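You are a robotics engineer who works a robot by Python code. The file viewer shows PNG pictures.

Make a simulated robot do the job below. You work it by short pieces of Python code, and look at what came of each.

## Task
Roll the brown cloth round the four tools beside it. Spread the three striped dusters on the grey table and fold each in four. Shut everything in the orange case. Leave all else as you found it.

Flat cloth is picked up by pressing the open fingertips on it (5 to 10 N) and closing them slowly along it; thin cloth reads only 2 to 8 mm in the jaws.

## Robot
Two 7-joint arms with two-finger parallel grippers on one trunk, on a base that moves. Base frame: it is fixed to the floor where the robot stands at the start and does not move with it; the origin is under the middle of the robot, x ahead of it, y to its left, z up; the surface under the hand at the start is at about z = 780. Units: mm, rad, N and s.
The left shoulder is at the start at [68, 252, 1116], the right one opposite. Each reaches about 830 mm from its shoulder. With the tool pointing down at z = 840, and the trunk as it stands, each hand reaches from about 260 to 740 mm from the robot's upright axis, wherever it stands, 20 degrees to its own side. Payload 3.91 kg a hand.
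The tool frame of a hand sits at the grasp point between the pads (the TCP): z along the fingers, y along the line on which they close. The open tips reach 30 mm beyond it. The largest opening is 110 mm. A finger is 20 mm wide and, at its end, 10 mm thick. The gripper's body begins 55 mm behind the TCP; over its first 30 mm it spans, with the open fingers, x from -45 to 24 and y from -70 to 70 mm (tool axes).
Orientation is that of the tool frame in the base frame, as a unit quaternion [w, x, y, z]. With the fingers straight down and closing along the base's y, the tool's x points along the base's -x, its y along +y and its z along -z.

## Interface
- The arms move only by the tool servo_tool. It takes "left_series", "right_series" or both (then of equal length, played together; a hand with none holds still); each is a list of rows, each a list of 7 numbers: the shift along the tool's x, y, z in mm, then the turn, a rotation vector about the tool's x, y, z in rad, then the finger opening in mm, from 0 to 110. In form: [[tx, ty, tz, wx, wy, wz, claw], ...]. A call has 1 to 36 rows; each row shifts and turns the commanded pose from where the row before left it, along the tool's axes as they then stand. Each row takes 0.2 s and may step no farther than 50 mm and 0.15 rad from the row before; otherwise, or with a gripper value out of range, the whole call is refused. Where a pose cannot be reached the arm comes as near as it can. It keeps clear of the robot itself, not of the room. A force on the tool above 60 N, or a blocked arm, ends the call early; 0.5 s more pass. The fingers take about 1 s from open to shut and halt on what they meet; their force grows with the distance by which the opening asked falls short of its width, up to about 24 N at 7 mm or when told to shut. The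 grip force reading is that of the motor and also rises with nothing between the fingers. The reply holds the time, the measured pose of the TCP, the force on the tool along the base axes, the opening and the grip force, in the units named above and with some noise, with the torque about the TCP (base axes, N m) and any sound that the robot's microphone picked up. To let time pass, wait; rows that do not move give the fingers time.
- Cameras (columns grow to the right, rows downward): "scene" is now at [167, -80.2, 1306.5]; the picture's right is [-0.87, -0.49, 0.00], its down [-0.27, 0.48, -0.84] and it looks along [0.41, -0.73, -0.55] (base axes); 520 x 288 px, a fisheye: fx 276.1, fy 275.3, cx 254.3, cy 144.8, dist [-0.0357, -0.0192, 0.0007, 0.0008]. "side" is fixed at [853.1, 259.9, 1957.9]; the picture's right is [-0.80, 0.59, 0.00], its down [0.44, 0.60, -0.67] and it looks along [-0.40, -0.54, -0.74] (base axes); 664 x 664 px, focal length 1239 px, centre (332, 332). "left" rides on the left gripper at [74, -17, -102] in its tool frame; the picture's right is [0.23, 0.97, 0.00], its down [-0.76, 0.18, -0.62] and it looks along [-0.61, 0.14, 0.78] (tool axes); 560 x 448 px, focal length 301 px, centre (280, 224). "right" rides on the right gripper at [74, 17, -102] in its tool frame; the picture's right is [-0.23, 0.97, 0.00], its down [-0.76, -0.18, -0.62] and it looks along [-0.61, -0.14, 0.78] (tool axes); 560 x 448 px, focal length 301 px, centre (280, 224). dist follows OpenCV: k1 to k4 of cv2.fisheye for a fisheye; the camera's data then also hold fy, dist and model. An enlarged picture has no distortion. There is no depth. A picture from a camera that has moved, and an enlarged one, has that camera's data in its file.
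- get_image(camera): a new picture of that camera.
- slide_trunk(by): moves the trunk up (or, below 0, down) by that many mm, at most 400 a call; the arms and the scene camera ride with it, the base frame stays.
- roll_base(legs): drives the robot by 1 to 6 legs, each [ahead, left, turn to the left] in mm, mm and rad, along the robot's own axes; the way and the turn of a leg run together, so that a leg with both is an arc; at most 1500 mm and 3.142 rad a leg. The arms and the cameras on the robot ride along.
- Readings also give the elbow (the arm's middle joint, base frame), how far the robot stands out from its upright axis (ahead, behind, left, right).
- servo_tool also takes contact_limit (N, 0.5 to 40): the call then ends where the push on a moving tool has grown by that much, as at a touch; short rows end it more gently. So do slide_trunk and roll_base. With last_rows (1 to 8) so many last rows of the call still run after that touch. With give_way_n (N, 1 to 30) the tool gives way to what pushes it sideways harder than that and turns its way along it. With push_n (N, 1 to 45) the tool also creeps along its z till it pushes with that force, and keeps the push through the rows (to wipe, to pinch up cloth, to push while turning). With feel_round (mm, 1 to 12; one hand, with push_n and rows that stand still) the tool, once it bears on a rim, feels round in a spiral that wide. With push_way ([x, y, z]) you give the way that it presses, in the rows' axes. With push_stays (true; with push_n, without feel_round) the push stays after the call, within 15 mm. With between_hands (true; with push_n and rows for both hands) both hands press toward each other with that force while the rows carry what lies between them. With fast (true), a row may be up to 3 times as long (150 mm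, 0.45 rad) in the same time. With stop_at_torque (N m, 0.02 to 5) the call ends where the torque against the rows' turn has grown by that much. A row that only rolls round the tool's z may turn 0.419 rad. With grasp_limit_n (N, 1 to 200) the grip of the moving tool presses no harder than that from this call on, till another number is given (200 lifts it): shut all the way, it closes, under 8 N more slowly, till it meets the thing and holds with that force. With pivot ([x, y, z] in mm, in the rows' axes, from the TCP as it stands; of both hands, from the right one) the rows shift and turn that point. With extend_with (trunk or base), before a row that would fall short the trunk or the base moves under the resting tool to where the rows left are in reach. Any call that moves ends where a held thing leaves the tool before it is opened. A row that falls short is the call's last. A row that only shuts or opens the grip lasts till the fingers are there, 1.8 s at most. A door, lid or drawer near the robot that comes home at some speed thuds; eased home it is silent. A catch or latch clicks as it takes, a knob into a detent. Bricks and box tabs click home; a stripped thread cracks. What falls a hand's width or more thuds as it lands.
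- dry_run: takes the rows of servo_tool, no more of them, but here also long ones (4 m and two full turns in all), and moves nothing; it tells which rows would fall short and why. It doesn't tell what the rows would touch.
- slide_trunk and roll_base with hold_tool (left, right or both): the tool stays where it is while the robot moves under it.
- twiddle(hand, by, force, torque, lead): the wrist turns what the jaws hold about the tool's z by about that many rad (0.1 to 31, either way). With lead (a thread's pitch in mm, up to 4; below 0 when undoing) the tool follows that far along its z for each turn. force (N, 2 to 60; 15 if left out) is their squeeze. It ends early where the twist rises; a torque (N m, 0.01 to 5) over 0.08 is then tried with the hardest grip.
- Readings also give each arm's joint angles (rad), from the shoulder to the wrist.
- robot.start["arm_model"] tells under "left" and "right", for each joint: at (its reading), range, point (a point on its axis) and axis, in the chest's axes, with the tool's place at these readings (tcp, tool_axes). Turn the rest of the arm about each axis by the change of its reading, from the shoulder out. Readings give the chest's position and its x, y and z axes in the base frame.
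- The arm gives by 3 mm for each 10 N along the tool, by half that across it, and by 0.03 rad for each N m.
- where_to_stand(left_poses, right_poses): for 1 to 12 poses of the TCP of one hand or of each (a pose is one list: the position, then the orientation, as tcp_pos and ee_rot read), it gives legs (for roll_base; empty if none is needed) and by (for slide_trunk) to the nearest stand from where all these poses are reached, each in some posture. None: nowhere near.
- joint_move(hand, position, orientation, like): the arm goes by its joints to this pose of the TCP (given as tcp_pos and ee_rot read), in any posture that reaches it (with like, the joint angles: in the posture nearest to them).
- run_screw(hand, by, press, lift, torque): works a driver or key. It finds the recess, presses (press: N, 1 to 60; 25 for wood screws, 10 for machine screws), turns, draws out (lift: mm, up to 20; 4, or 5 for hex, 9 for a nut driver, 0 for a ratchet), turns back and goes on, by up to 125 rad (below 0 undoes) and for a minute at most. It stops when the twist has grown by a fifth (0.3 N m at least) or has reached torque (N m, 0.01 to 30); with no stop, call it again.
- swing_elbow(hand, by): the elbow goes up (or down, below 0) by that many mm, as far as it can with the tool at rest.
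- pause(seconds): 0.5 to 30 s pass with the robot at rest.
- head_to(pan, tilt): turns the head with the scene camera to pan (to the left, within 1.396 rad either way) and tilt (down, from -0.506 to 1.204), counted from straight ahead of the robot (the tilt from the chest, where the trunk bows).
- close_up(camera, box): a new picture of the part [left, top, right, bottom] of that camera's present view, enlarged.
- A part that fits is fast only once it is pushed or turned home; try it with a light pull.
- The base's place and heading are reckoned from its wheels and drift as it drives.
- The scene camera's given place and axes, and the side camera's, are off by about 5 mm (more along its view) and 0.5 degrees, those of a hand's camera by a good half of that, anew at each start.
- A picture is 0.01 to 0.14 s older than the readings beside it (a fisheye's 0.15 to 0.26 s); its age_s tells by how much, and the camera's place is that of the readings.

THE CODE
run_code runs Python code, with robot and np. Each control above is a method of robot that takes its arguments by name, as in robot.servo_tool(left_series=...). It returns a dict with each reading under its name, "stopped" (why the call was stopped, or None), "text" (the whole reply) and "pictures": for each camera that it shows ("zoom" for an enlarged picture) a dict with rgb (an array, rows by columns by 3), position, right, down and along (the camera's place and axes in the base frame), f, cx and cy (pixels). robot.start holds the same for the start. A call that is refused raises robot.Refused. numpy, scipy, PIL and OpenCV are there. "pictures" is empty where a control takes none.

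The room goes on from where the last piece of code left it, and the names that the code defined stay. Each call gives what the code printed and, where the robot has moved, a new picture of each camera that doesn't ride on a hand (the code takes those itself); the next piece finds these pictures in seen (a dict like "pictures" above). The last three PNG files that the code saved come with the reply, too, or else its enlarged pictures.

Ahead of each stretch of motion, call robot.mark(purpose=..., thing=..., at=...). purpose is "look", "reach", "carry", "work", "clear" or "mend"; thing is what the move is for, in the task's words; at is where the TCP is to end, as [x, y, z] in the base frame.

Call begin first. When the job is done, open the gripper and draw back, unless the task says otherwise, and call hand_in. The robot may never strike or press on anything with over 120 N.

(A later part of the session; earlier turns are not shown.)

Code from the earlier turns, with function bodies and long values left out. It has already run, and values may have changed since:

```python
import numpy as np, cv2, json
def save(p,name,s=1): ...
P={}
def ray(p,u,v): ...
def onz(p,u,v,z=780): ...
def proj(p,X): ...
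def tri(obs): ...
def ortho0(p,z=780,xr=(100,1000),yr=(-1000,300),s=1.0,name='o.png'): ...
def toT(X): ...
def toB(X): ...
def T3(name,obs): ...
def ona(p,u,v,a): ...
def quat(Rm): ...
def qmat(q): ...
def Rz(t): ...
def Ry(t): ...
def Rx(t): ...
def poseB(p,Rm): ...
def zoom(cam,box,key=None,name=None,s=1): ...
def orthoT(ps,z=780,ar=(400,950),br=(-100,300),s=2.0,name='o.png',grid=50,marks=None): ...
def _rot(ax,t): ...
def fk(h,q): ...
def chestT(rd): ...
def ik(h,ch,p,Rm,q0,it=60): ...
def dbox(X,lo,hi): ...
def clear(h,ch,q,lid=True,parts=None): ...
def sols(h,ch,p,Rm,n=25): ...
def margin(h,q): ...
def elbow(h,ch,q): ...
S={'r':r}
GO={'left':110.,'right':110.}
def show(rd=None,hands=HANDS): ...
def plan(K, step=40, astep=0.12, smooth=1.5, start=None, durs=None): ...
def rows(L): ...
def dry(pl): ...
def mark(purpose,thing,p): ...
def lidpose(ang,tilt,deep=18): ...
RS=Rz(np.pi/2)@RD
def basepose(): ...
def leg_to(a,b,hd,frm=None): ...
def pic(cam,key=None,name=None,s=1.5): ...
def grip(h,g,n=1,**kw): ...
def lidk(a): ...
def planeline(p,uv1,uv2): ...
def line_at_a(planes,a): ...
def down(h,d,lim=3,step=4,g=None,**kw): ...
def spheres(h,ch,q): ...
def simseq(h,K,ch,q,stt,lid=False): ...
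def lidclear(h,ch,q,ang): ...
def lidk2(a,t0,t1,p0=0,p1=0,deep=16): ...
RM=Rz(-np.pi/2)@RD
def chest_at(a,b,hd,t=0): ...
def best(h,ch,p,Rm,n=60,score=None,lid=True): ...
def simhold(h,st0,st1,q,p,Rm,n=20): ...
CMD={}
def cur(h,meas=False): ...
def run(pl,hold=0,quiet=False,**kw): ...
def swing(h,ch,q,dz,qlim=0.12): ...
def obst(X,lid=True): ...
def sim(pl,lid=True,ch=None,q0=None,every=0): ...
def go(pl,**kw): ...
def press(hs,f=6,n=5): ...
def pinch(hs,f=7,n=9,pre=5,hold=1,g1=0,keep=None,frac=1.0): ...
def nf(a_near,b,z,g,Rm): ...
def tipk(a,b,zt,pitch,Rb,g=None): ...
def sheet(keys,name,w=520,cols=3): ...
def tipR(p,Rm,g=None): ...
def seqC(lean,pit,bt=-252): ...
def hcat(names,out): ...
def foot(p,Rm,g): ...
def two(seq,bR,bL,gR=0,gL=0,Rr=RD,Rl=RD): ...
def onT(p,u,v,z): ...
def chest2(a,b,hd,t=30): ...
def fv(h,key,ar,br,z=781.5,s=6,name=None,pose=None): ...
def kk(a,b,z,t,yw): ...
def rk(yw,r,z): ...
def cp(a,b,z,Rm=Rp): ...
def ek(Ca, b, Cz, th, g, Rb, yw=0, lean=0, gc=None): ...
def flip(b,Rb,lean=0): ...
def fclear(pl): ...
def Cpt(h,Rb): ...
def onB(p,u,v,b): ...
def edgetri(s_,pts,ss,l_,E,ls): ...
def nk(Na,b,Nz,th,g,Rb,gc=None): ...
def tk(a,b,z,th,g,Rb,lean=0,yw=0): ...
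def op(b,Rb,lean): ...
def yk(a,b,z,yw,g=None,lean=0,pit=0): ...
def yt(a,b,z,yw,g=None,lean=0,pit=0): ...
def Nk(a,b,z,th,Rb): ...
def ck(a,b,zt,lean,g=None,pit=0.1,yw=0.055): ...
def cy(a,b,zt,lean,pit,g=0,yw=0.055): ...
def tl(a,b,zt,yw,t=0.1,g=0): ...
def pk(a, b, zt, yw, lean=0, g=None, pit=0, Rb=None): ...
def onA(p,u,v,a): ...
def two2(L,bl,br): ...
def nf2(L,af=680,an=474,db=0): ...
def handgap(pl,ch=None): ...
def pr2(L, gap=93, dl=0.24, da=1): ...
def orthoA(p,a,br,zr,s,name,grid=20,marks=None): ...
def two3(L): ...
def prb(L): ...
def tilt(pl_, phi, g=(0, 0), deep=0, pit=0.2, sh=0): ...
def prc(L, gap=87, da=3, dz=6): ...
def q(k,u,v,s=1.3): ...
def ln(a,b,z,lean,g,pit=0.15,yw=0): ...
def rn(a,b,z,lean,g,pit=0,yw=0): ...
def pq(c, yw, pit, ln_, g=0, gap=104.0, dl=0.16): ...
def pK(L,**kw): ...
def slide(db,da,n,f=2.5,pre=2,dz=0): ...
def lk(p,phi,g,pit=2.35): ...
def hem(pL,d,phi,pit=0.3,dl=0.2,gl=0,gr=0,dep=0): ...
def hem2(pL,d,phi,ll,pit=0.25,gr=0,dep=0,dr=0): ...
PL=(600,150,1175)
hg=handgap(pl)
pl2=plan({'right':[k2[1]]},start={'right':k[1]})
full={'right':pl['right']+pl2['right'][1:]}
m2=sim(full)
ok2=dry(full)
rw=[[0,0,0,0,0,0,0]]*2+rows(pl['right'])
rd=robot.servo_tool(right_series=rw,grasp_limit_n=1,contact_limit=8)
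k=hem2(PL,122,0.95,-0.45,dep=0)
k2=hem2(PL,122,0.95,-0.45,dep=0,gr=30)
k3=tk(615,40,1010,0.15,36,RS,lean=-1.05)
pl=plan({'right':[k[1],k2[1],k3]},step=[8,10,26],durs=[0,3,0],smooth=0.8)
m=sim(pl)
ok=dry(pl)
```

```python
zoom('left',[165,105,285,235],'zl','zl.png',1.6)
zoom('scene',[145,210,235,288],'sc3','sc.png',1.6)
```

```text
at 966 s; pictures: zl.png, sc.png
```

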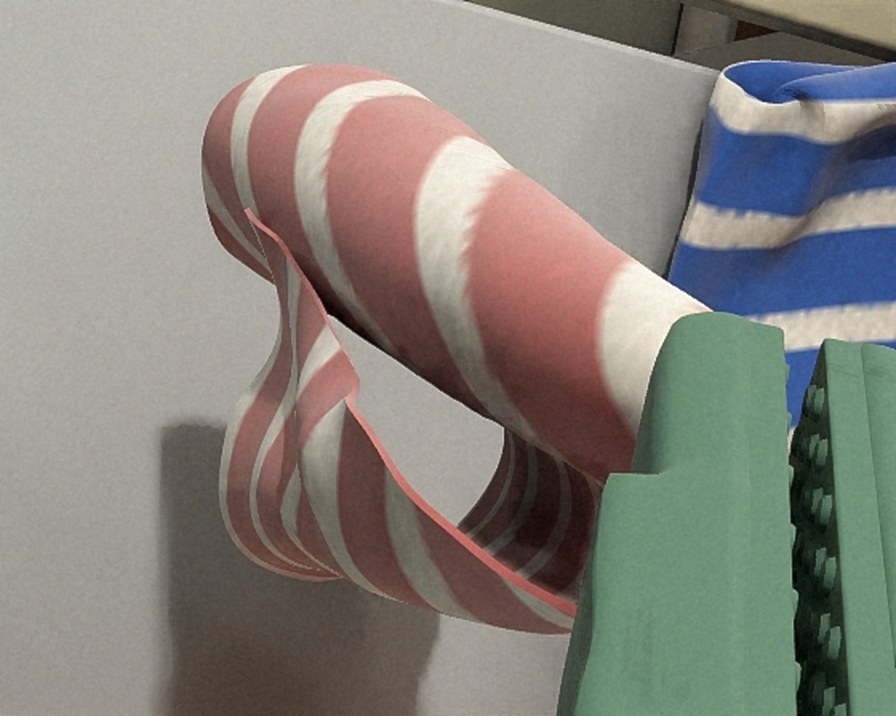

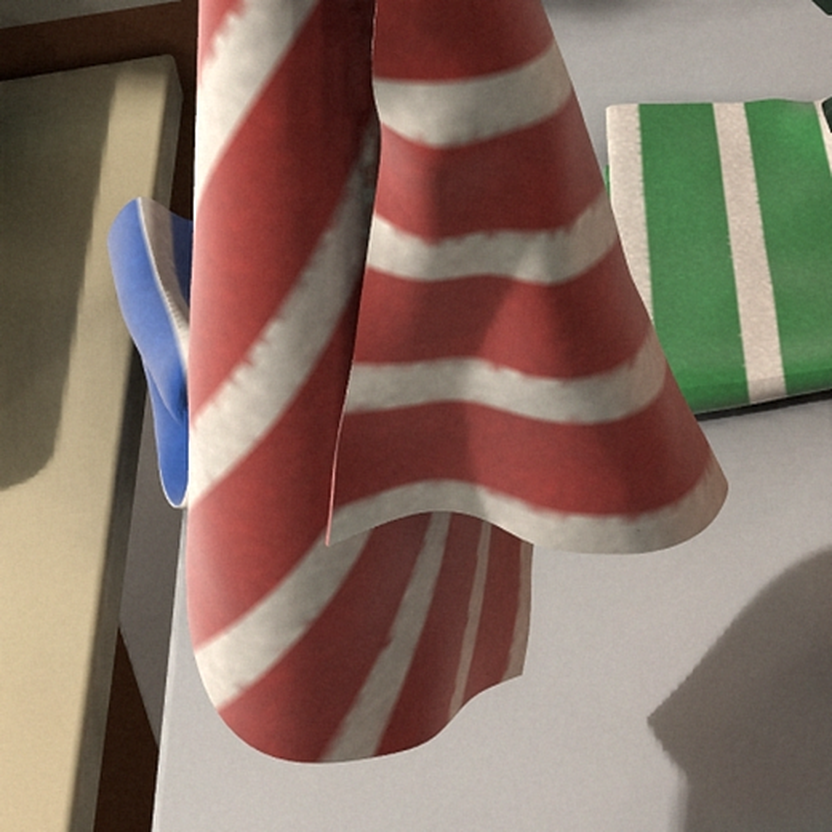

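```python
T3('corner',[q('zl',247,209,1.6),q('sc3',329,545,1.6)])
T3('hem kink',[q('zl',358,397,1.6),q('sc3',379,135,1.6)])
T3('hem w6',[q('zl',287,258,1.6),q('sc3',345,400,1.6)])
for u,v in [(380,523),(450,512),(520,535),(640,553),(725,500)]:
    print((u,v),[(z,*[int(x*1.6) for x in proj(P['zl'],toB(onT(P['sc3'],u/1.6,v/1.6,z)))],np.round(onT(P['sc3'],u/1.6,v/1.6,z)[:2]).tolist()) for z in (900,915,930,945,960)])
print('roll bottom',[(z,*[int(x*1.6) for x in proj(P['zl'],toB(onT(P['sc3'],290/1.6,760/1.6,z)))],np.round(onT(P['sc3'],290/1.6,760/1.6,z)[:2]).tolist()) for z in (850,865,880,895,910)])
```

```text
corner [567.7 156.5 941.4] [0.1 0.1]
hem kink [ 582.7  131.9 1040.8] [0.7 0.7]
hem w6 [574.4 148.6 976.8] [0.4 0.4]
(380, 523) [(900, 381, 256, [602.0, 151.0]), (915, 338, 258, [591.0, 149.0]), (930, 291, 259, [579.0, 147.0]), (945, 239, 261, [568.0, 145.0]), (960, 182, 263, [556.0, 144.0])]
(450, 512) [(900, 365, 323, [601.0, 135.0]), (915, 322, 325, [589.0, 134.0]), (930, 275, 327, [578.0, 132.0]), (945, 224, 330, [566.0, 131.0]), (960, 167, 333, [555.0, 129.0])]
(520, 535) [(900, 312, 380, [590.0, 119.0]), (915, 268, 383, [579.0, 118.0]), (930, 221, 386, [568.0, 117.0]), (945, 168, 389, [557.0, 117.0]), (960, 111, 393, [546.0, 116.0])]
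(640, 553) [(900, 246, 482, [578.0, 92.0]), (915, 202, 486, [568.0, 92.0]), (930, 153, 490, [557.0, 92.0]), (945, 100, 495, [546.0, 92.0]), (960, 42, 500, [535.0, 92.0])]
(725, 500) [(900, 270, 573, [587.0, 71.0]), (915, 227, 577, [576.0, 71.0]), (930, 180, 583, [565.0, 72.0]), (945, 129, 588, [554.0, 73.0]), (960, 72, 594, [543.0, 74.0])]
roll bottom [(850, 292, 124, [581.0, 179.0]), (865, 256, 124, [572.0, 177.0]), (880, 216, 124, [562.0, 174.0]), (895, 173, 124, [552.0, 171.0]), (910, 127, 124, [543.0, 169.0])]
at 966 s; pictures: none, as the robot has not moved
```

```python
def rk(p,phi,g,pit=2.25): return tipR(p,Rx(phi)@Ry(-pit)@RS,g)
kl=hem2(np.array(PL)+[0,-60,70],100,0.85,-0.45)[0]
km=hem2(np.array(PL)+[0,-20,45],100,0.85,-0.45)[0]
Kr=[tk(545,20,985,1.2,34,RS,lean=-0.5),rk((535,78,965),0.25,28)]
pl=plan({'left':[km,kl],'right':Kr},step=[26,26],astep=0.145,smooth=1.5)
hg=handgap(pl);m=sim(pl,every=4);ok=dry(pl)
pl2=plan({'right':[rk((580,78,1019),0.25,20)]},start={'right':Kr[-1]});full={'right':pl['right']+pl2['right'][1:]};m2=sim(full);ok2=dry(full)
```

```text
hand gap (157, 0, 'body', 'body')
    left 0 True [ 593.7  136.9 1200.4] el [ 426.9  336.4 1351.8] [2.72, 0.11, -1.93, 1.29, 1.92, -1.9, -0.35] (217, 'rail', 'body')
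    left 4 True [ 593.5  129.  1218.6] el [ 421.7  325.2 1355.9] [2.73, 0.08, -1.92, 1.22, 1.93, -1.93, -0.39] (214, 'rail', 'body')
    left 8 True [ 593.4  119.2 1241.1] el [ 414.8  309.7 1360. ] [2.75, 0.03, -1.91, 1.12, 1.93, -1.97, -0.44] (213, 'rail', 'body')
    left 12 True [ 593.3  102.1 1255.5] el [ 403.3  284.7 1363.9] [2.78, -0.05, -1.95, 1.0, 1.97, -1.98, -0.5] (213, 'rail', 'body')
    left 16 True [ 593.3   82.9 1267.5] el [ 388.7  253.7 1364.2] [2.8, -0.16, -2.04, 0.84, 2.05, -1.98, -0.58] (212, 'rail', 'body')
    left 18 True [ 593.3   77.  1271.2] el [ 383.5  243.1 1363.3] [2.81, -0.2, -2.08, 0.79, 2.09, -1.98, -0.61] (213, 'rail', 'body')
 sim left worst (212, 'rail', 'body', 9) arm (254, 'rail', 'wrist', 0) ok True q [2.81, -0.2, -2.08, 0.79, 2.09, -1.98, -0.61]
    right 0 True [ 613.5   13.7 1024.7] el [ 338.9 -286.6 1023.4] [1.56, 0.42, -0.89, 1.42, 1.86, -1.25, -1.07] (49, 'lid', 'fore')
    right 4 True [ 576.5   10.5 1012.7] el [ 294.2 -336.9 1014.2] [1.48, 0.62, -0.97, 1.89, 1.4, -0.96, -0.9] (66, 'lid', 'fore')
    right 8 True [530.8   6.5 997.9] el [ 247.2 -352.9  977. ] [1.29, 0.71, -1.03, 2.29, 0.49, -0.92, -0.6] (80, 'caseL', 'body')
    right 12 True [517.2  34.2 976.8] el [ 181.  -265.2  863.3] [0.83, 0.45, -1.01, 2.25, -0.61, -0.85, -0.39] (36, 'caseL', 'cam')
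    right 16 True [513.   71.2 953.9] el [ 140.4 -144.   818.8] [0.61, 0.11, -0.99, 1.81, -1.86, -0.88, 0.38] (62, 'table', 'wrist')
    right 18 True [511.7  82.7 946.7] el [ 160.4 -119.9  822.6] [0.66, 0.03, -1.04, 1.61, -2.05, -1.1, 0.54] (32, 'table', 'wrist')
 sim right worst (32, 'caseL', 'cam', 13) arm (32, 'table', 'wrist', 18) ok True q [0.66, 0.03, -1.04, 1.61, -2.05, -1.1, 0.54]
dry 18 rows: every row is in reach
 sim right worst (32, 'caseL', 'cam', 13) arm (32, 'table', 'wrist', 18) ok True q [0.75, -0.04, -0.96, 1.63, -1.96, -0.97, 0.45]
dry 22 rows: every row is in reach
at 966 s; pictures: scene, side
```

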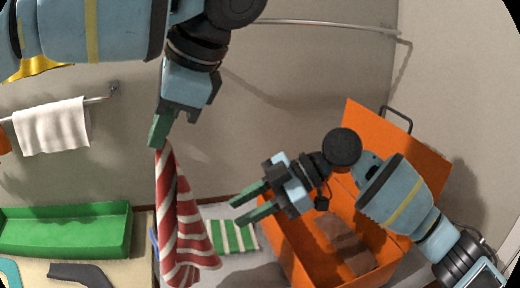

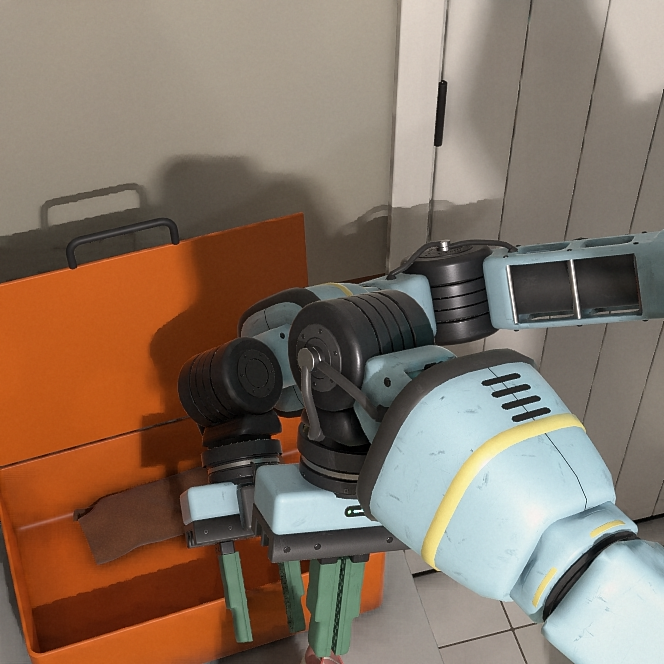

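```python
Kr=[tk(535,40,1000,1.2,34,RS,lean=-0.45),rk((535,80,978),0.25,28,2.2)]
pl=plan({'left':[km,kl],'right':Kr},step=[26,26],astep=0.145,smooth=1.5)
hg=handgap(pl);m=sim(pl);ok=dry(pl)
if ok and hg>10 and m>20:
    mark('reach','red duster',pl['right'][-1][0])
    run(pl,hold=3)
    zoom('scene',[150,150,290,288],'sc3','sc.png',1.6)
    zoom('left',[150,95,300,245],'zl','zl.png',1.4);pic('right','r','r.png',1.5)
```

```text
hand gap (156, 1, 'body', 'body')
 sim left worst (212, 'rail', 'body', 15) arm (254, 'rail', 'wrist', 0) ok True q [2.81, -0.2, -2.08, 0.79, 2.09, -1.98, -0.61]
 sim right worst (48, 'lid', 'fore', 1) arm (48, 'lid', 'fore', 1) ok True q [0.84, 0.12, -1.25, 1.7, -1.76, -1.25, 0.37]
dry 18 rows: every row is in reach
t 970.0 stopped: None | base [ 61.8 137.1] -0.178 chest z 1156.0
  left p [ 593.6   77.5 1272.1] z [0.23, 0.43, -0.87] x [-0.11, 0.9, 0.42] F [-1.4  0.1 -0.1] op 2.1 gf 2.4 el [ 390.7  246.7 1359. ] q [2.78, -0.18, -2.0, 0.79, 2.0, -2.01, -0.59]
  right p [510.7  84.  960.7] z [0.81, -0.14, 0.57] x [0.0, -0.97, -0.25] F [-0.7  0.4 -0.5] op 29.4 gf 0.0 el [ 203.6 -156.   839.8] q [0.83, 0.12, -1.24, 1.69, -1.77, -1.25, 0.38]
   * left_mean force [-1.24, 0.52, -0.22]
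   * right_mean force [-0.53, 0.54, -0.51]
   * left joints allow a turn about the tool's z of [2.269, -1.047]
   * right joints allow a turn about the tool's z of [2.618, -3.491]
   * stops so far 1
at 971 s; pictures: scene, side, sc.png, zl.png, r.png
```

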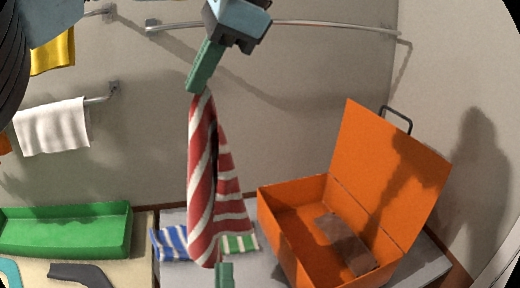

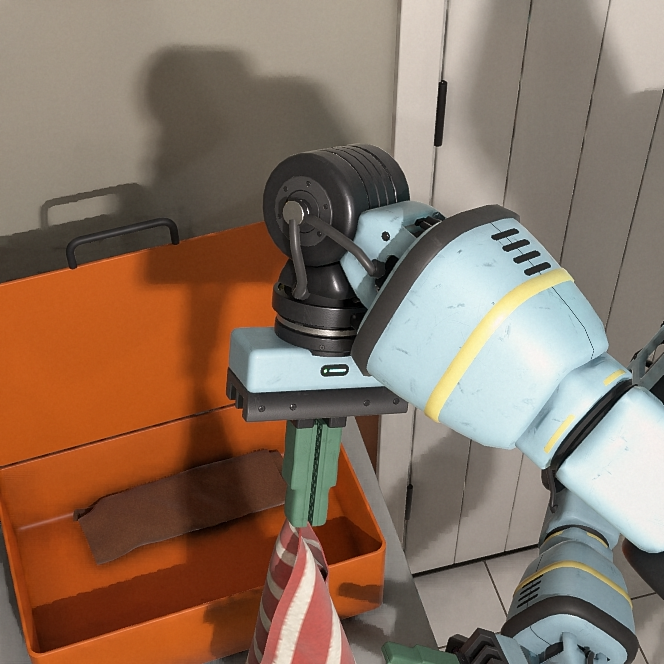

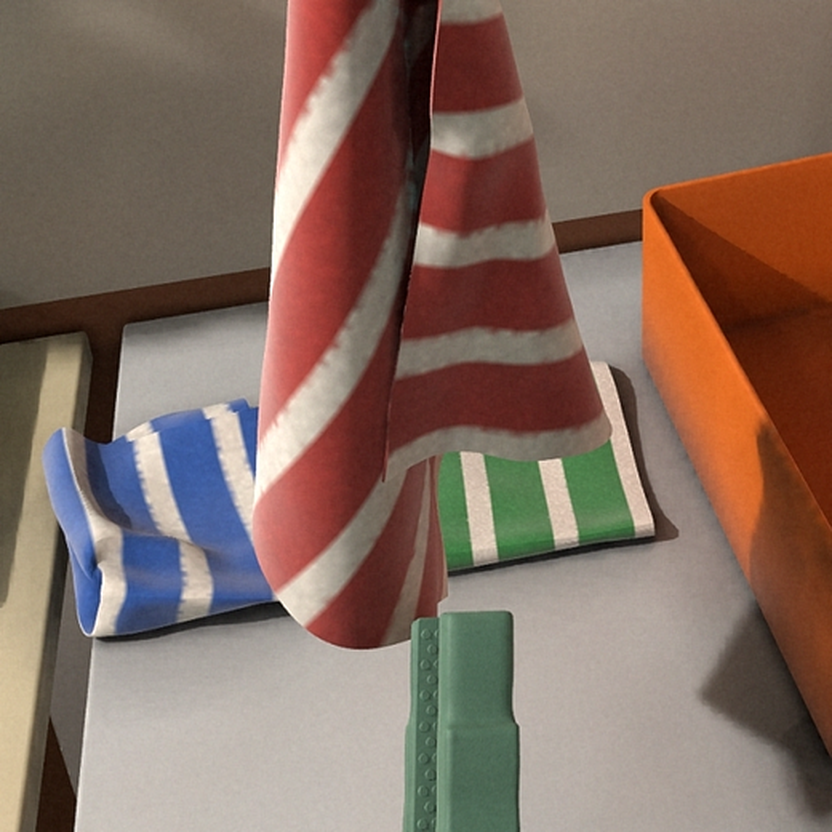

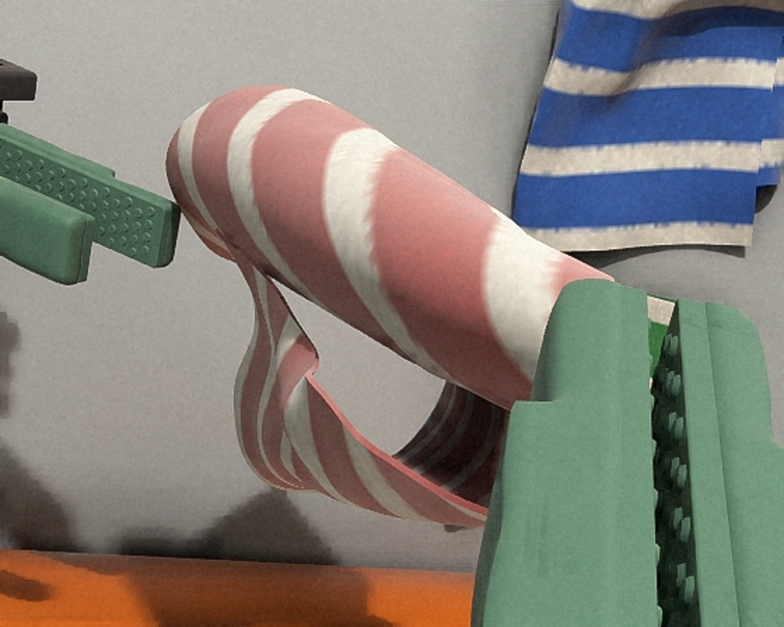

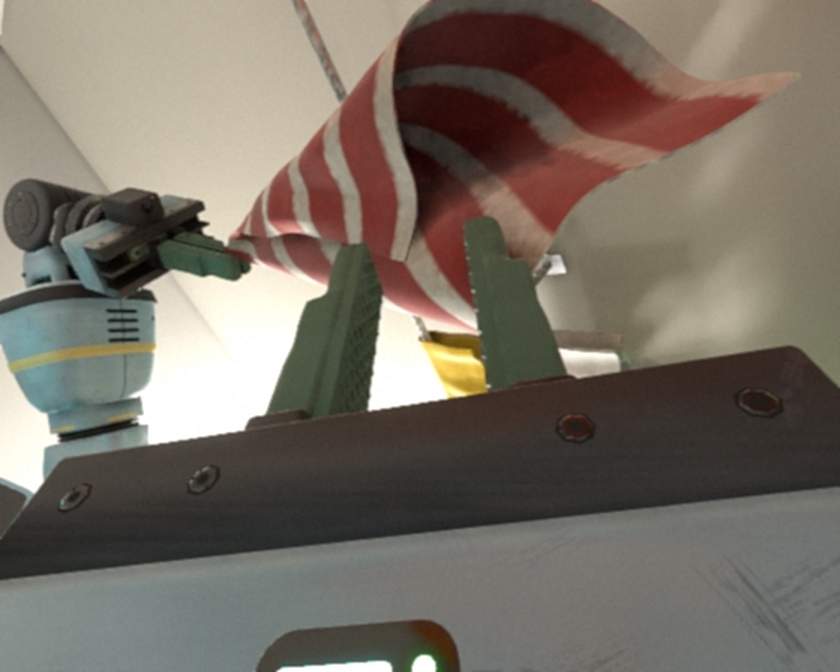

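```python
T3('corner',[q('r',405,261,1.5),q('sc3',383,484,1.6),q('zl',217,232,1.4)])
for (u,v),(us,vs) in [((417,215),(420,462)),((410,170),(455,452)),((396,100),(520,459))]:
    T3('edge',[q('r',u,v,1.5),q('sc3',us,vs,1.6)])
p,Rm,_=cur('right');g=29.4
for sy in (-1,1):
  for sx in (-1,1):
    X=p+Rm@np.array([10*sx,sy*g/2,30]);print(sy,sx,X,[round(x*1.6) for x in proj(P['sc3'],toB(X))],[round(x*1.4) for x in proj(P['zl'],toB(X))],[round(x*1.5) for x in proj(P['r'],toB(X))])
for u,v in [(235,262),(300,297),(380,345),(440,378)]: print('roll',[np.round(onT(P['zl'],u/1.4,v/1.4,z)).tolist() for z in (990,1015,1040)])
```

```text
corner [ 562.1   88.2 1011.9] [1.7 2.8 3.5]
edge [ 571.6   75.8 1005.5] [2.3 2.3]
edge [ 575.9   61.5 1002.3] [5.2 5.2]
edge [575.1  38.7 993.1] [7.2 7.2]
-1 -1 [526.2  86.3 991.8] [415, 620] [70, 199] [386, 301]
-1 1 [526.2  67.  986.8] [482, 615] [64, 267] [369, 252]
1 -1 [543.5  92.3 968.9] [394, 624] [140, 190] [468, 285]
1 1 [543.6  73.  963.9] [458, 620] [132, 253] [457, 233]
roll [[572.0, 78.0, 990.0], [570.0, 79.0, 1015.0], [569.0, 80.0, 1040.0]]
roll [[592.0, 71.0, 990.0], [589.0, 73.0, 1015.0], [586.0, 75.0, 1040.0]]
roll [[618.0, 61.0, 990.0], [614.0, 63.0, 1015.0], [609.0, 66.0, 1040.0]]
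roll [[639.0, 54.0, 990.0], [633.0, 57.0, 1015.0], [627.0, 60.0, 1040.0]]
at 971 s; pictures: none, as the robot has not moved
```

```python
Kr=[rk((568,72,996),0.25,24,2.2),rk((573,72,1021),0.25,22,2.2)]
pl=plan({'right':Kr},step=[12,8],smooth=0.8)
mark('reach','red duster',pl['right'][-1][0])
go(pl)
zoom('right',[190,40,390,220],'zr','zr.png',1.4)
zoom('left',[150,95,300,245],'zl','zl.png',1.2)
zoom('scene',[170,190,270,288],'sc3','sc.png',1.3)
```

```text
sim right worst (47, 'table', 'wrist', 2) arm (47, 'table', 'wrist', 2) ok True q [0.91, 0.09, -1.16, 1.71, -1.67, -1.16, 0.31]
dry 8 rows: every row is in reach
t 972.7 stopped: None | base [ 61.8 137.1] -0.178 chest z 1156.0
  right p [ 548.9   76.  1003.6] z [0.81, -0.15, 0.57] x [0.0, -0.97, -0.25] F [-0.7  0.3 -0.6] op 23.5 gf 0.1 el [ 229.1 -152.7  852. ] q [0.9, 0.09, -1.15, 1.72, -1.67, -1.15, 0.31]
   * right joints allow a turn about the tool's z of [2.618, -3.316]
   * stops so far 1
at 974 s; pictures: scene, side, zr.png, zl.png, sc.png
```

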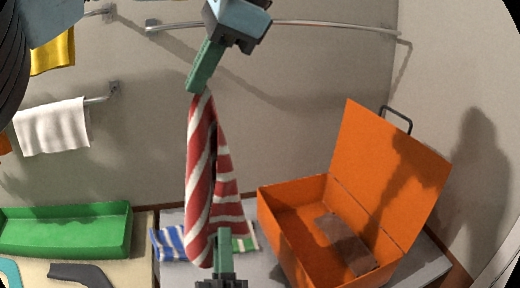

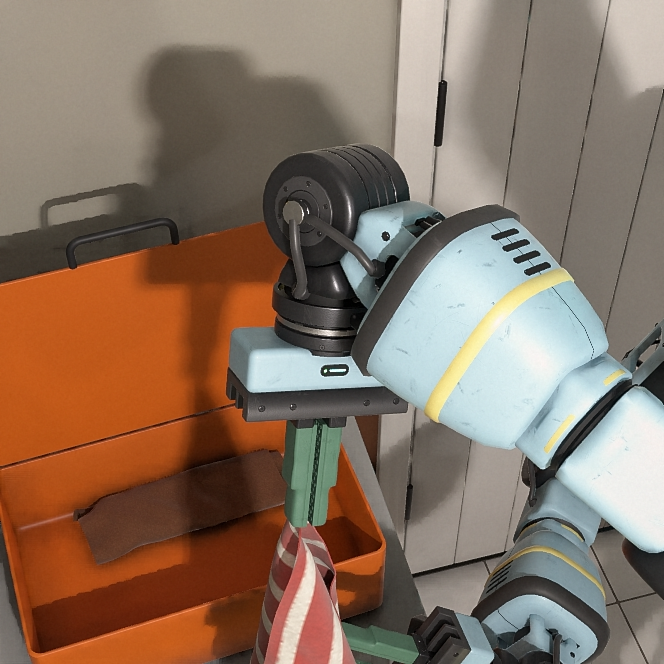

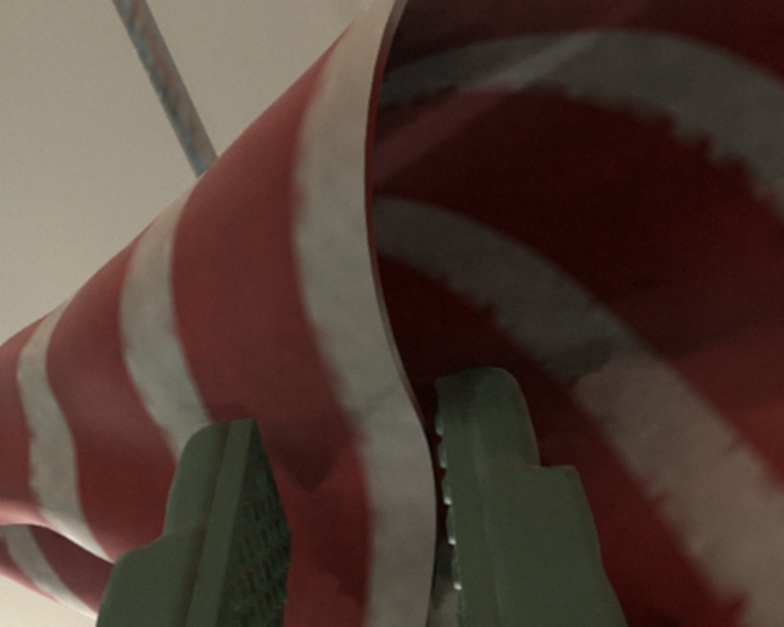

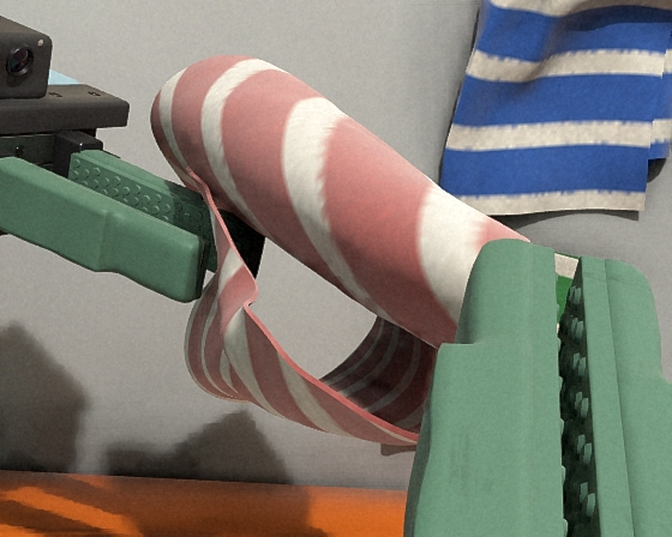

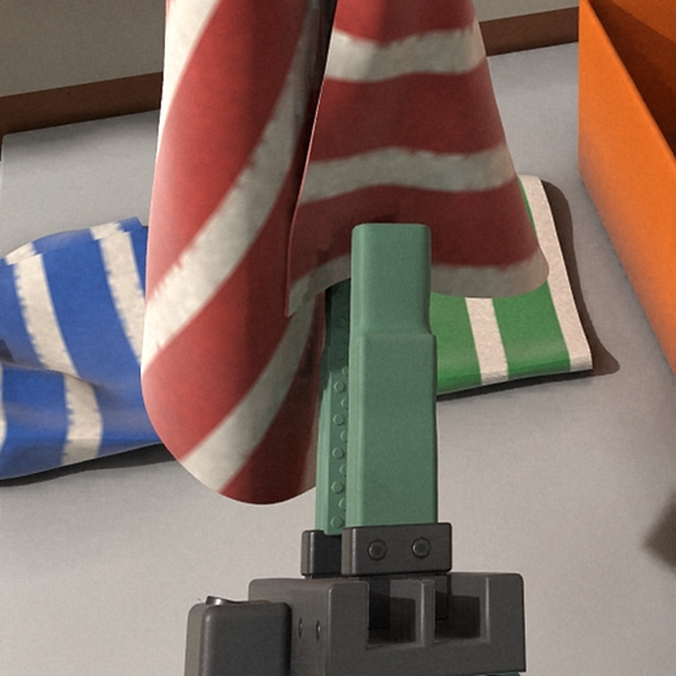

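```python
pl=plan({'right':[rk((571,80,1024),0.25,16,2.2)]},step=5,smooth=0.3)
rw=rows(pl['right'])+[[0,0,0,0,0,0,0]]*2
rd=robot.servo_tool(right_series=rw);S['r']=rd;GO['right']=0;CMD['right']=pl['right'][-1][:2];show(rd)
zoom('right',[190,40,390,220],'zr','zr.png',1.2)
zoom('scene',[170,190,270,288],'sc3','sc.png',1.3)
```

```text
t 975.7 stopped: None | base [ 61.8 137.1] -0.178 chest z 1156.0
  left p [ 593.6   77.6 1272.1] z [0.23, 0.43, -0.87] x [-0.11, 0.9, 0.42] F [-1.3  0.  -0.3] op 2.1 gf 2.1 el [ 390.7  246.7 1359. ] q [2.78, -0.18, -2.0, 0.79, 2.0, -2.01, -0.59]
  right p [ 546.8   85.1 1007.3] z [0.81, -0.15, 0.57] x [-0.0, -0.97, -0.24] F [-0.6  0.2 -0.3] op 1.8 gf 24.1 el [ 230.7 -145.5  851.9] q [0.9, 0.07, -1.16, 1.7, -1.69, -1.16, 0.29]
   * left_mean force [-1.28, 0.6, -0.16]
   * right_mean force [-0.53, 0.44, -0.36]
   * right joints allow a turn about the tool's z of [2.618, -3.316]
   * stops so far 1
at 976 s; pictures: scene, side, zr.png, sc.png
```

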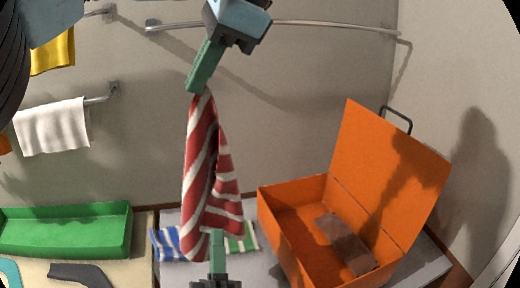

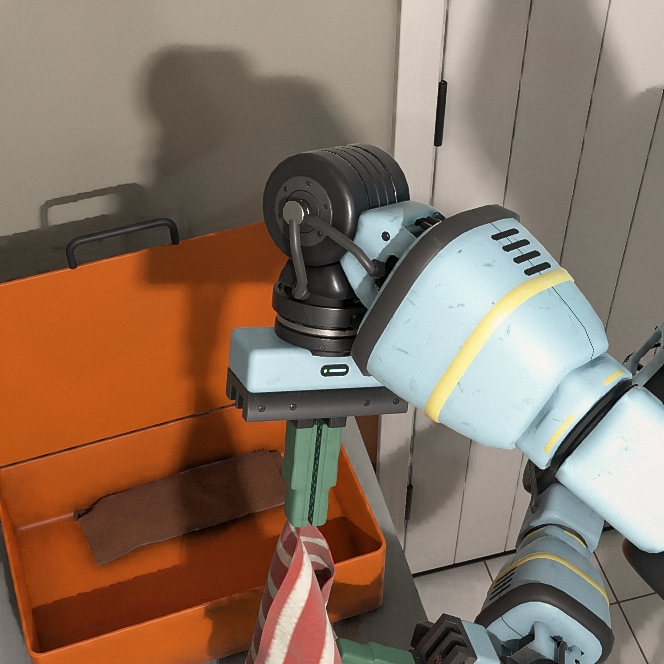

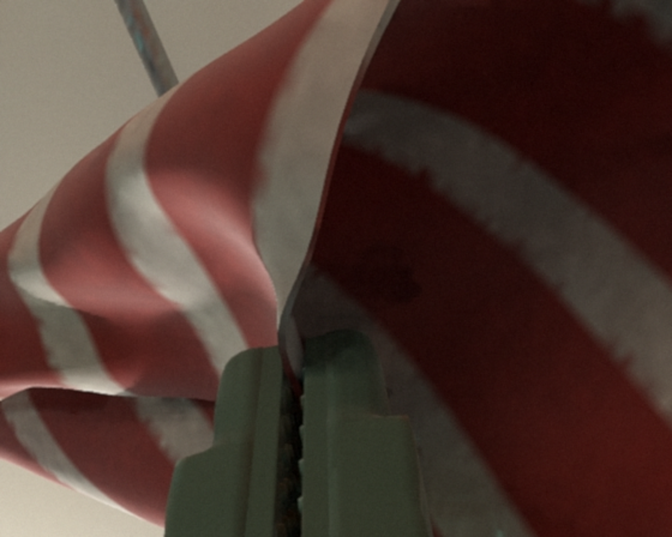

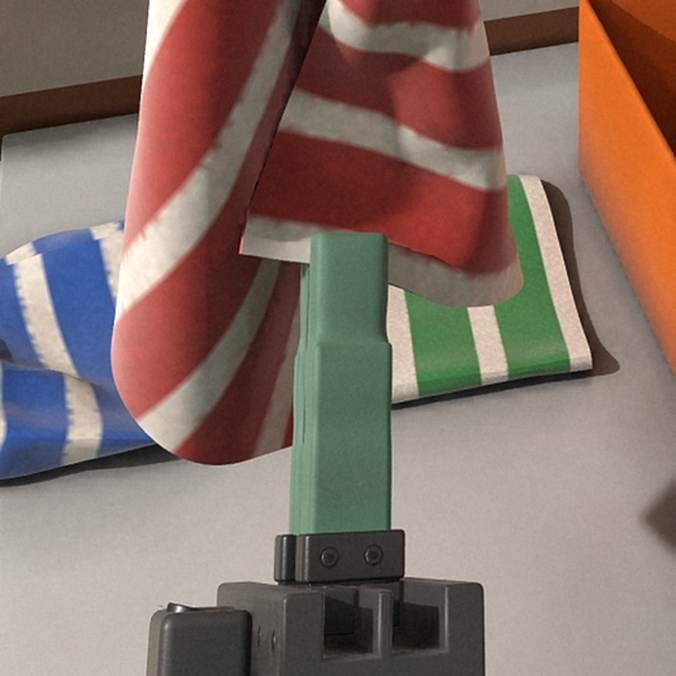

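```python
def rr(a,b,z,th,psi,g=0): return tipR((a,b,z),Ry(-th)@Rx(psi)@RS,g)
Kl=[tk(603,125,1210,0.3,0,RM,lean=-0.25),tk(620,190,1140,0.35,0,RM,lean=0.05),tk(650,222,1092,0.35,0,RM,lean=0.25)]
Kr=[rr(565,30,1045,1.65,0.15),rr(605,2,1068,0.95,0.55),rr(650,-4,1070,0.35,0.95)]
pl=plan({'left':Kl,'right':Kr},step=[28,28,24],astep=0.14,smooth=1.3)
hg=handgap(pl);print([round(np.linalg.norm(l[0]+30*l[1][:,2]-r[0]-30*r[1][:,2])) for l,r in zip(pl['left'],pl['right'])]);m=sim(pl,every=3);ok=dry(pl)
```

```text
hand gap (148, 8, 'body', 'body')
[224, 219, 210, 202, 197, 194, 190, 187, 186, 188, 193, 200, 205, 209, 214, 219, 225, 227]
    left 0 True [ 593.6   77.6 1272.1] el [ 384.6  244.8 1364.7] [2.81, -0.19, -2.07, 0.8, 2.08, -1.98, -0.6] (212, 'rail', 'body')
    left 3 True [ 594.    97.7 1254.9] el [ 391.8  296.8 1381.6] [2.84, -0.03, -2.04, 1.07, 2.09, -1.82, -0.48] (215, 'rail', 'body')
    left 6 True [ 596.2  126.2 1229.6] el [ 398.7  359.4 1387.2] [2.86, 0.16, -2.02, 1.34, 2.07, -1.64, -0.39] (216, 'rail', 'body')
    left 9 True [ 604.1  164.3 1193.7] el [ 405.3  429.6 1374.7] [2.85, 0.38, -2.03, 1.59, 2.0, -1.43, -0.35] (214, 'rail', 'body')
    left 12 True [ 614.8  197.8 1160. ] el [ 407.6  487.4 1349.5] [2.82, 0.56, -2.06, 1.75, 1.92, -1.27, -0.36] (213, 'rail', 'body')
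    left 15 True [ 632.2  219.7 1131.9] el [ 410.8  522.4 1321.2] [2.76, 0.68, -2.07, 1.79, 1.87, -1.15, -0.42] (207, 'rail', 'body')
    left 17 True [ 640.   229.4 1119.3] el [ 411.2  536.6 1307.4] [2.72, 0.73, -2.07, 1.8, 1.86, -1.09, -0.47] (205, 'rail', 'body')
 sim left worst (205, 'rail', 'body', 17) arm (237, 'rail', 'wrist', 17) ok True q [2.72, 0.73, -2.07, 1.8, 1.86, -1.09, -0.47]
    right 0 True [ 546.8   85.1 1007.3] el [ 230.7 -145.4  852.1] [0.9, 0.07, -1.16, 1.71, -1.69, -1.16, 0.29] (63, 'table', 'fore')
    right 3 True [ 541.1   55.2 1025. ] el [ 208.1 -191.1  848.5] [0.85, 0.21, -1.05, 2.05, -1.2, -0.95, -0.2] (68, 'caseL', 'cam')
    right 6 True [ 541.1   20.9 1047.3] el [ 238.4 -252.8  886.8] [1.01, 0.38, -0.94, 2.31, -0.38, -1.12, -0.68] (109, 'caseL', 'fore')
    right 9 True [ 566.3    0.7 1068.1] el [ 281.7 -296.2  950.8] [1.25, 0.48, -0.79, 2.25, 0.41, -1.21, -0.77] (133, 'caseN', 'fore')
    right 12 True [ 594.1  -16.1 1083.5] el [ 309.5 -309.3 1000.3] [1.44, 0.5, -0.7, 1.98, 1.06, -1.25, -0.93] (84, 'lid', 'fore')
    right 15 True [ 628.6  -24.6 1085.5] el [ 338.  -285.8 1021.6] [1.53, 0.41, -0.64, 1.58, 1.48, -1.36, -1.08] (50, 'lid', 'fore')
    right 17 True [ 644.   -28.4 1086.4] el [ 353.6 -268.7 1034.6] [1.59, 0.34, -0.62, 1.36, 1.62, -1.45, -1.15] (46, 'lid', 'fore')
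 sim right worst (46, 'lid', 'fore', 16) arm (46, 'lid', 'fore', 16) ok True q [1.59, 0.34, -0.62, 1.36, 1.62, -1.45, -1.15]
dry 17 rows: every row is in reach
at 976 s; pictures: scene, side
```

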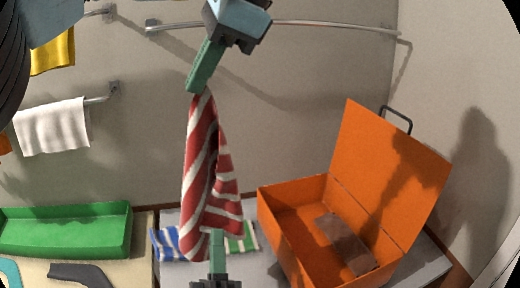

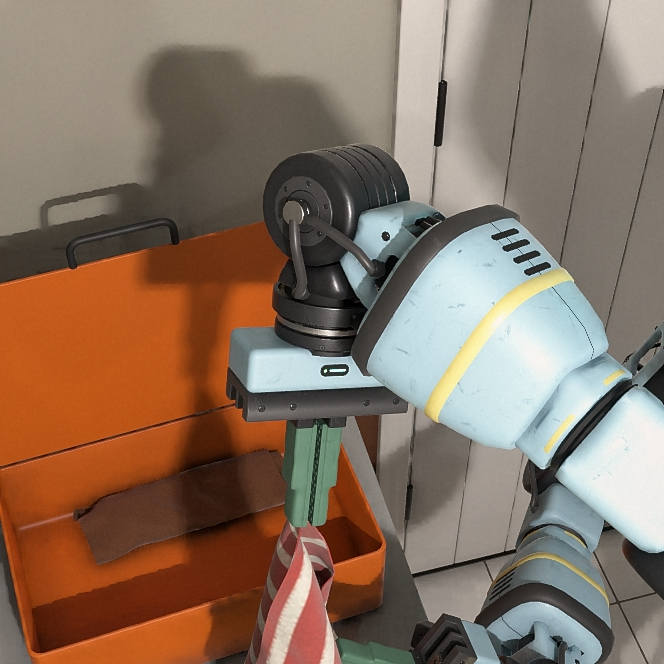

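```python
Kl=[tk(603,130,1210,0.3,0,RM,lean=-0.25),tk(620,198,1140,0.35,0,RM,lean=0.05),tk(650,232,1092,0.35,0,RM,lean=0.25)]
Kr=[rr(565,34,1045,1.65,0.15),rr(605,10,1068,0.95,0.55),rr(650,6,1070,0.35,0.92)]
pl=plan({'left':Kl,'right':Kr},step=[28,28,24],astep=0.14,smooth=1.3)
mark('work','red duster',pl['right'][-1][0])
go(pl,hold=3)
zoom('scene',[110,100,330,288],'sc','sc.png',1.6)
pic('right','r','r.png',1.3);pic('left','l','l.png',1.3)
```

```text
sim left worst (207, 'rail', 'body', 16) arm (240, 'rail', 'wrist', 16) ok True q [2.73, 0.76, -2.08, 1.81, 1.86, -1.1, -0.48]
 sim right worst (57, 'lid', 'fore', 16) arm (57, 'lid', 'fore', 16) ok True q [1.59, 0.31, -0.61, 1.38, 1.56, -1.47, -1.11]
dry 17 rows: every row is in reach
t 980.5 stopped: None | base [ 61.8 137.1] -0.178 chest z 1156.1
  left p [ 639.1  238.7 1119.2] z [0.33, -0.25, -0.91] x [0.08, 0.97, -0.23] F [ 1.   0.8 -0.1] op 2.1 gf 2.8 el [ 428.5  553.2 1251.9] q [2.48, 0.82, -1.73, 1.8, 1.7, -1.3, -0.44]
  right p [ 643.8  -18.1 1087.1] z [0.21, 0.8, -0.57] x [0.27, -0.61, -0.75] F [-0.7  0.1 -0.4] op 1.8 gf 24.1 el [ 356.6 -262.6 1035.1] q [1.59, 0.32, -0.63, 1.38, 1.57, -1.45, -1.11]
   * left_mean force [1.06, 0.37, -0.03]
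   * right_mean force [-0.47, 0.23, -0.33]
   * left joints allow a turn about the tool's z of [2.443, -3.491]
   * right joints allow a turn about the tool's z of [4.014, -1.745]
   * stops so far 1
at 982 s; pictures: scene, side, sc.png, r.png, l.png
```

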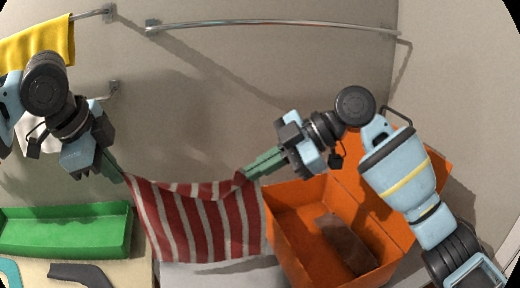

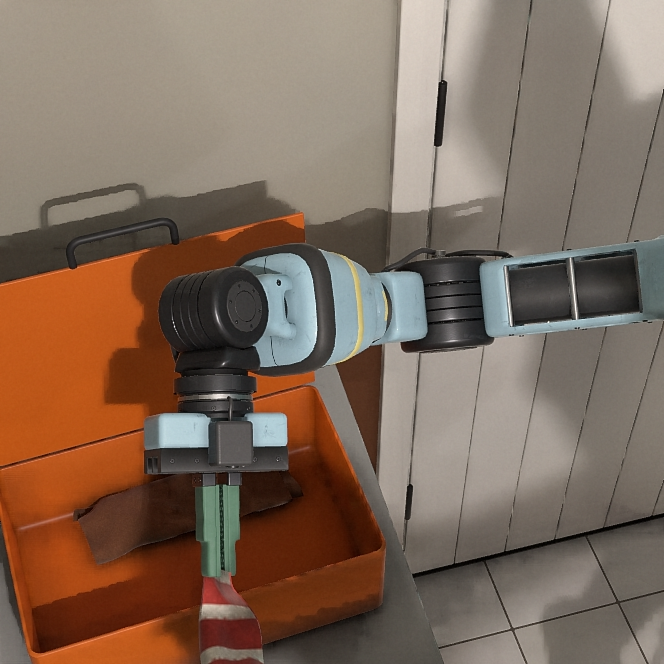

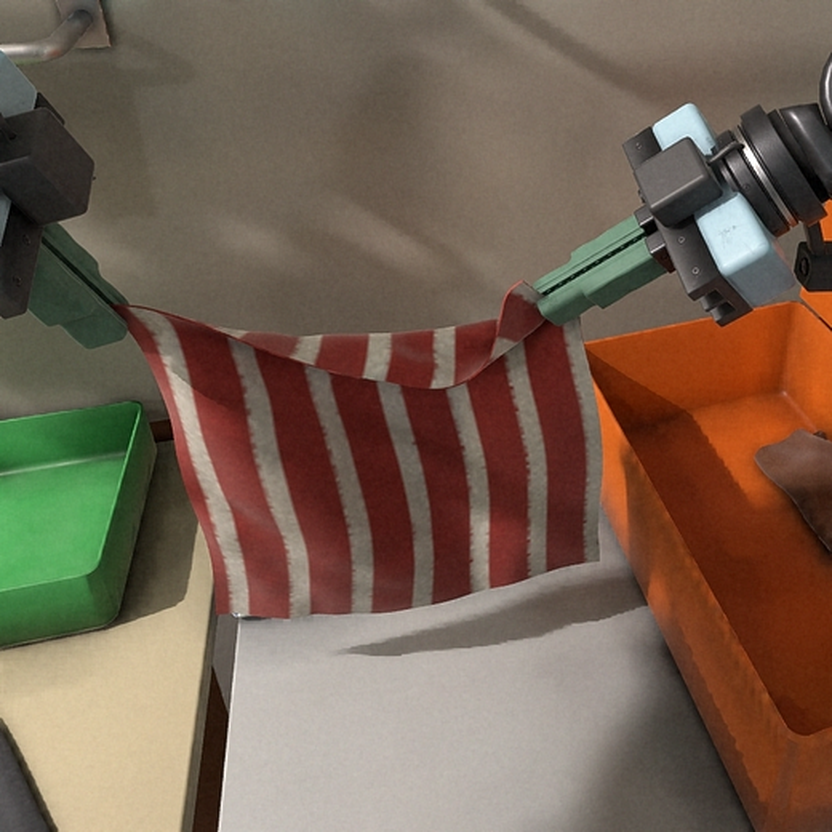

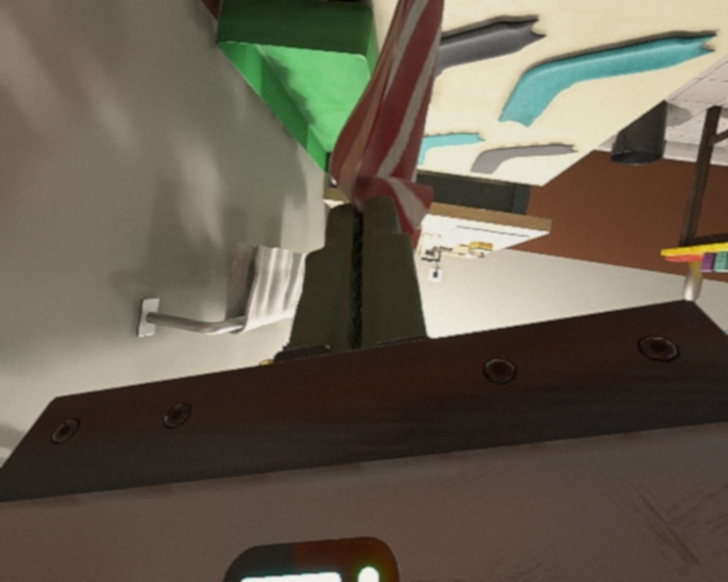

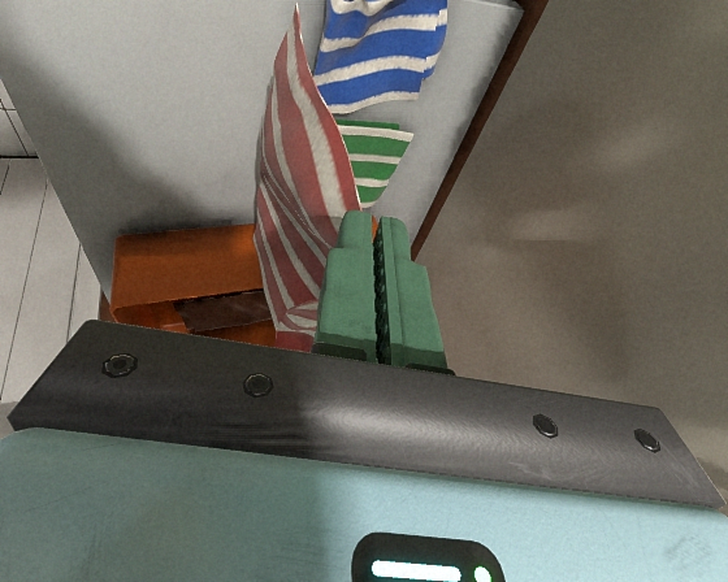

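```python
show()
pic('side','sd','sd.png',1.5)
pic('scene','sc','sc.png',2)
```

```text
t 980.5 stopped: None | base [ 61.8 137.1] -0.178 chest z 1156.1
  left p [ 639.1  238.7 1119.2] z [0.33, -0.25, -0.91] x [0.08, 0.97, -0.23] F [ 1.   0.8 -0.1] op 2.1 gf 2.8 el [ 428.5  553.2 1251.9] q [2.48, 0.82, -1.73, 1.8, 1.7, -1.3, -0.44]
  right p [ 643.8  -18.1 1087.1] z [0.21, 0.8, -0.57] x [0.27, -0.61, -0.75] F [-0.7  0.1 -0.4] op 1.8 gf 24.1 el [ 356.6 -262.6 1035.1] q [1.59, 0.32, -0.63, 1.38, 1.57, -1.45, -1.11]
   * left_mean force [1.06, 0.37, -0.03]
   * right_mean force [-0.47, 0.23, -0.33]
   * left joints allow a turn about the tool's z of [2.443, -3.491]
   * right joints allow a turn about the tool's z of [4.014, -1.745]
   * stops so far 1
at 983 s; pictures: sd.png, sc.png
```

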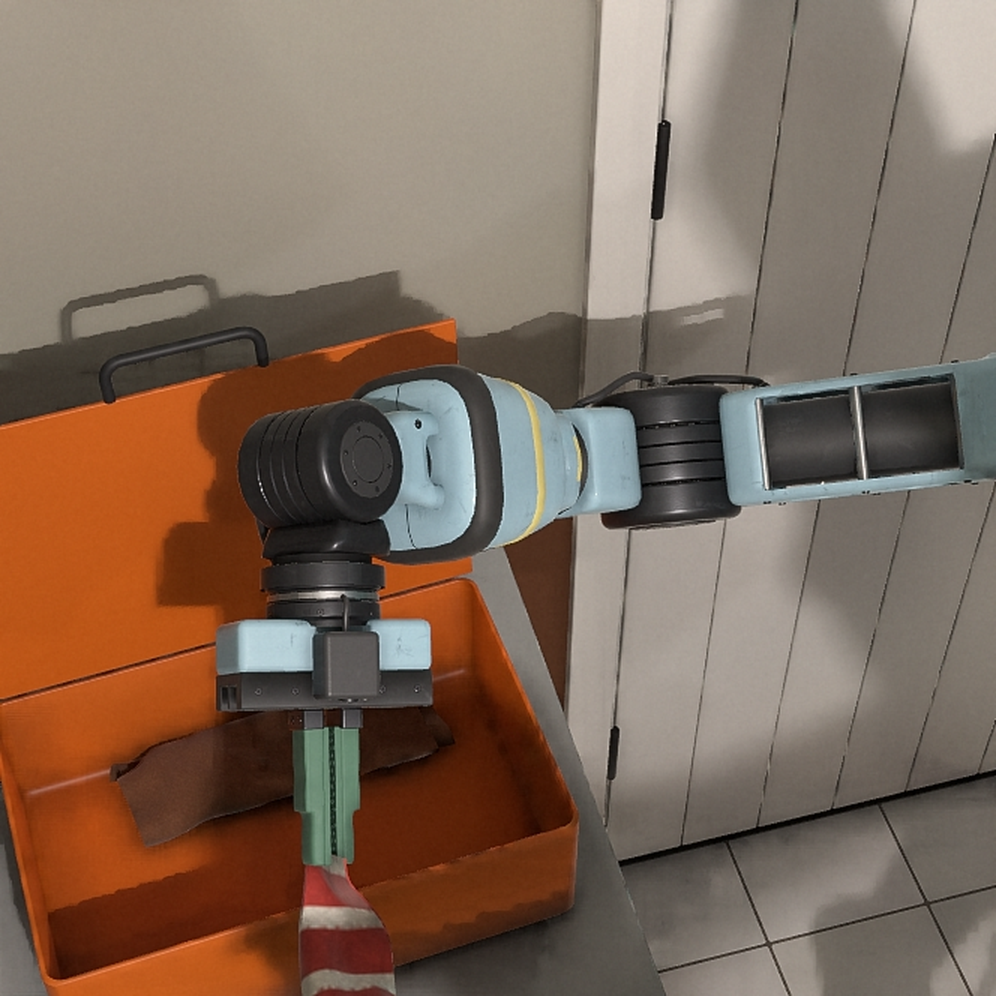

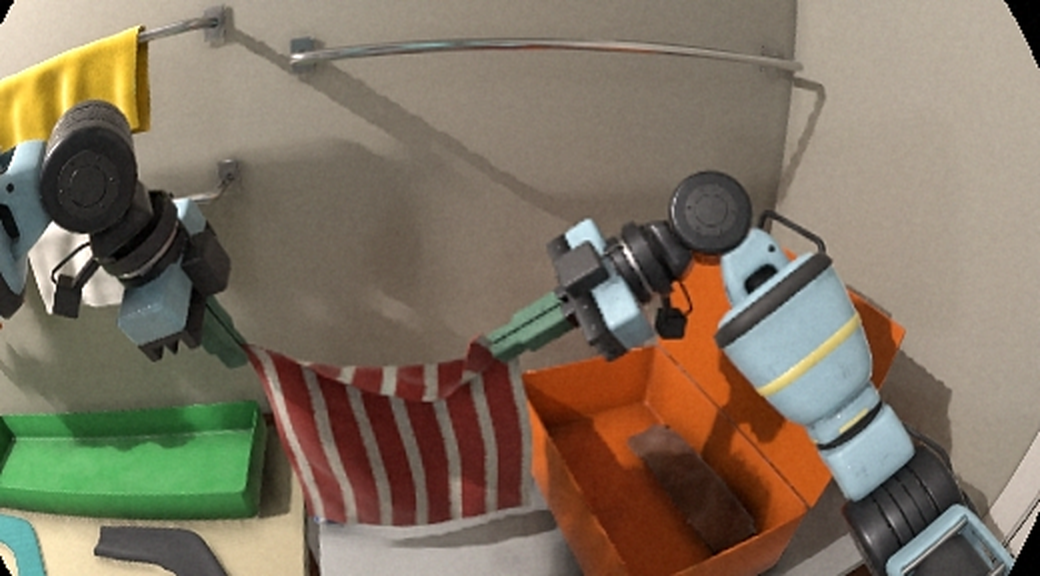

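```python
zoom('scene',[100,150,290,285],'z1','z1.png',1)
pic('left','pl','pl.png',1.5); pic('right','pr','pr.png',1.5)
```

```text
at 983 s; pictures: z1.png, pl.png, pr.png
```

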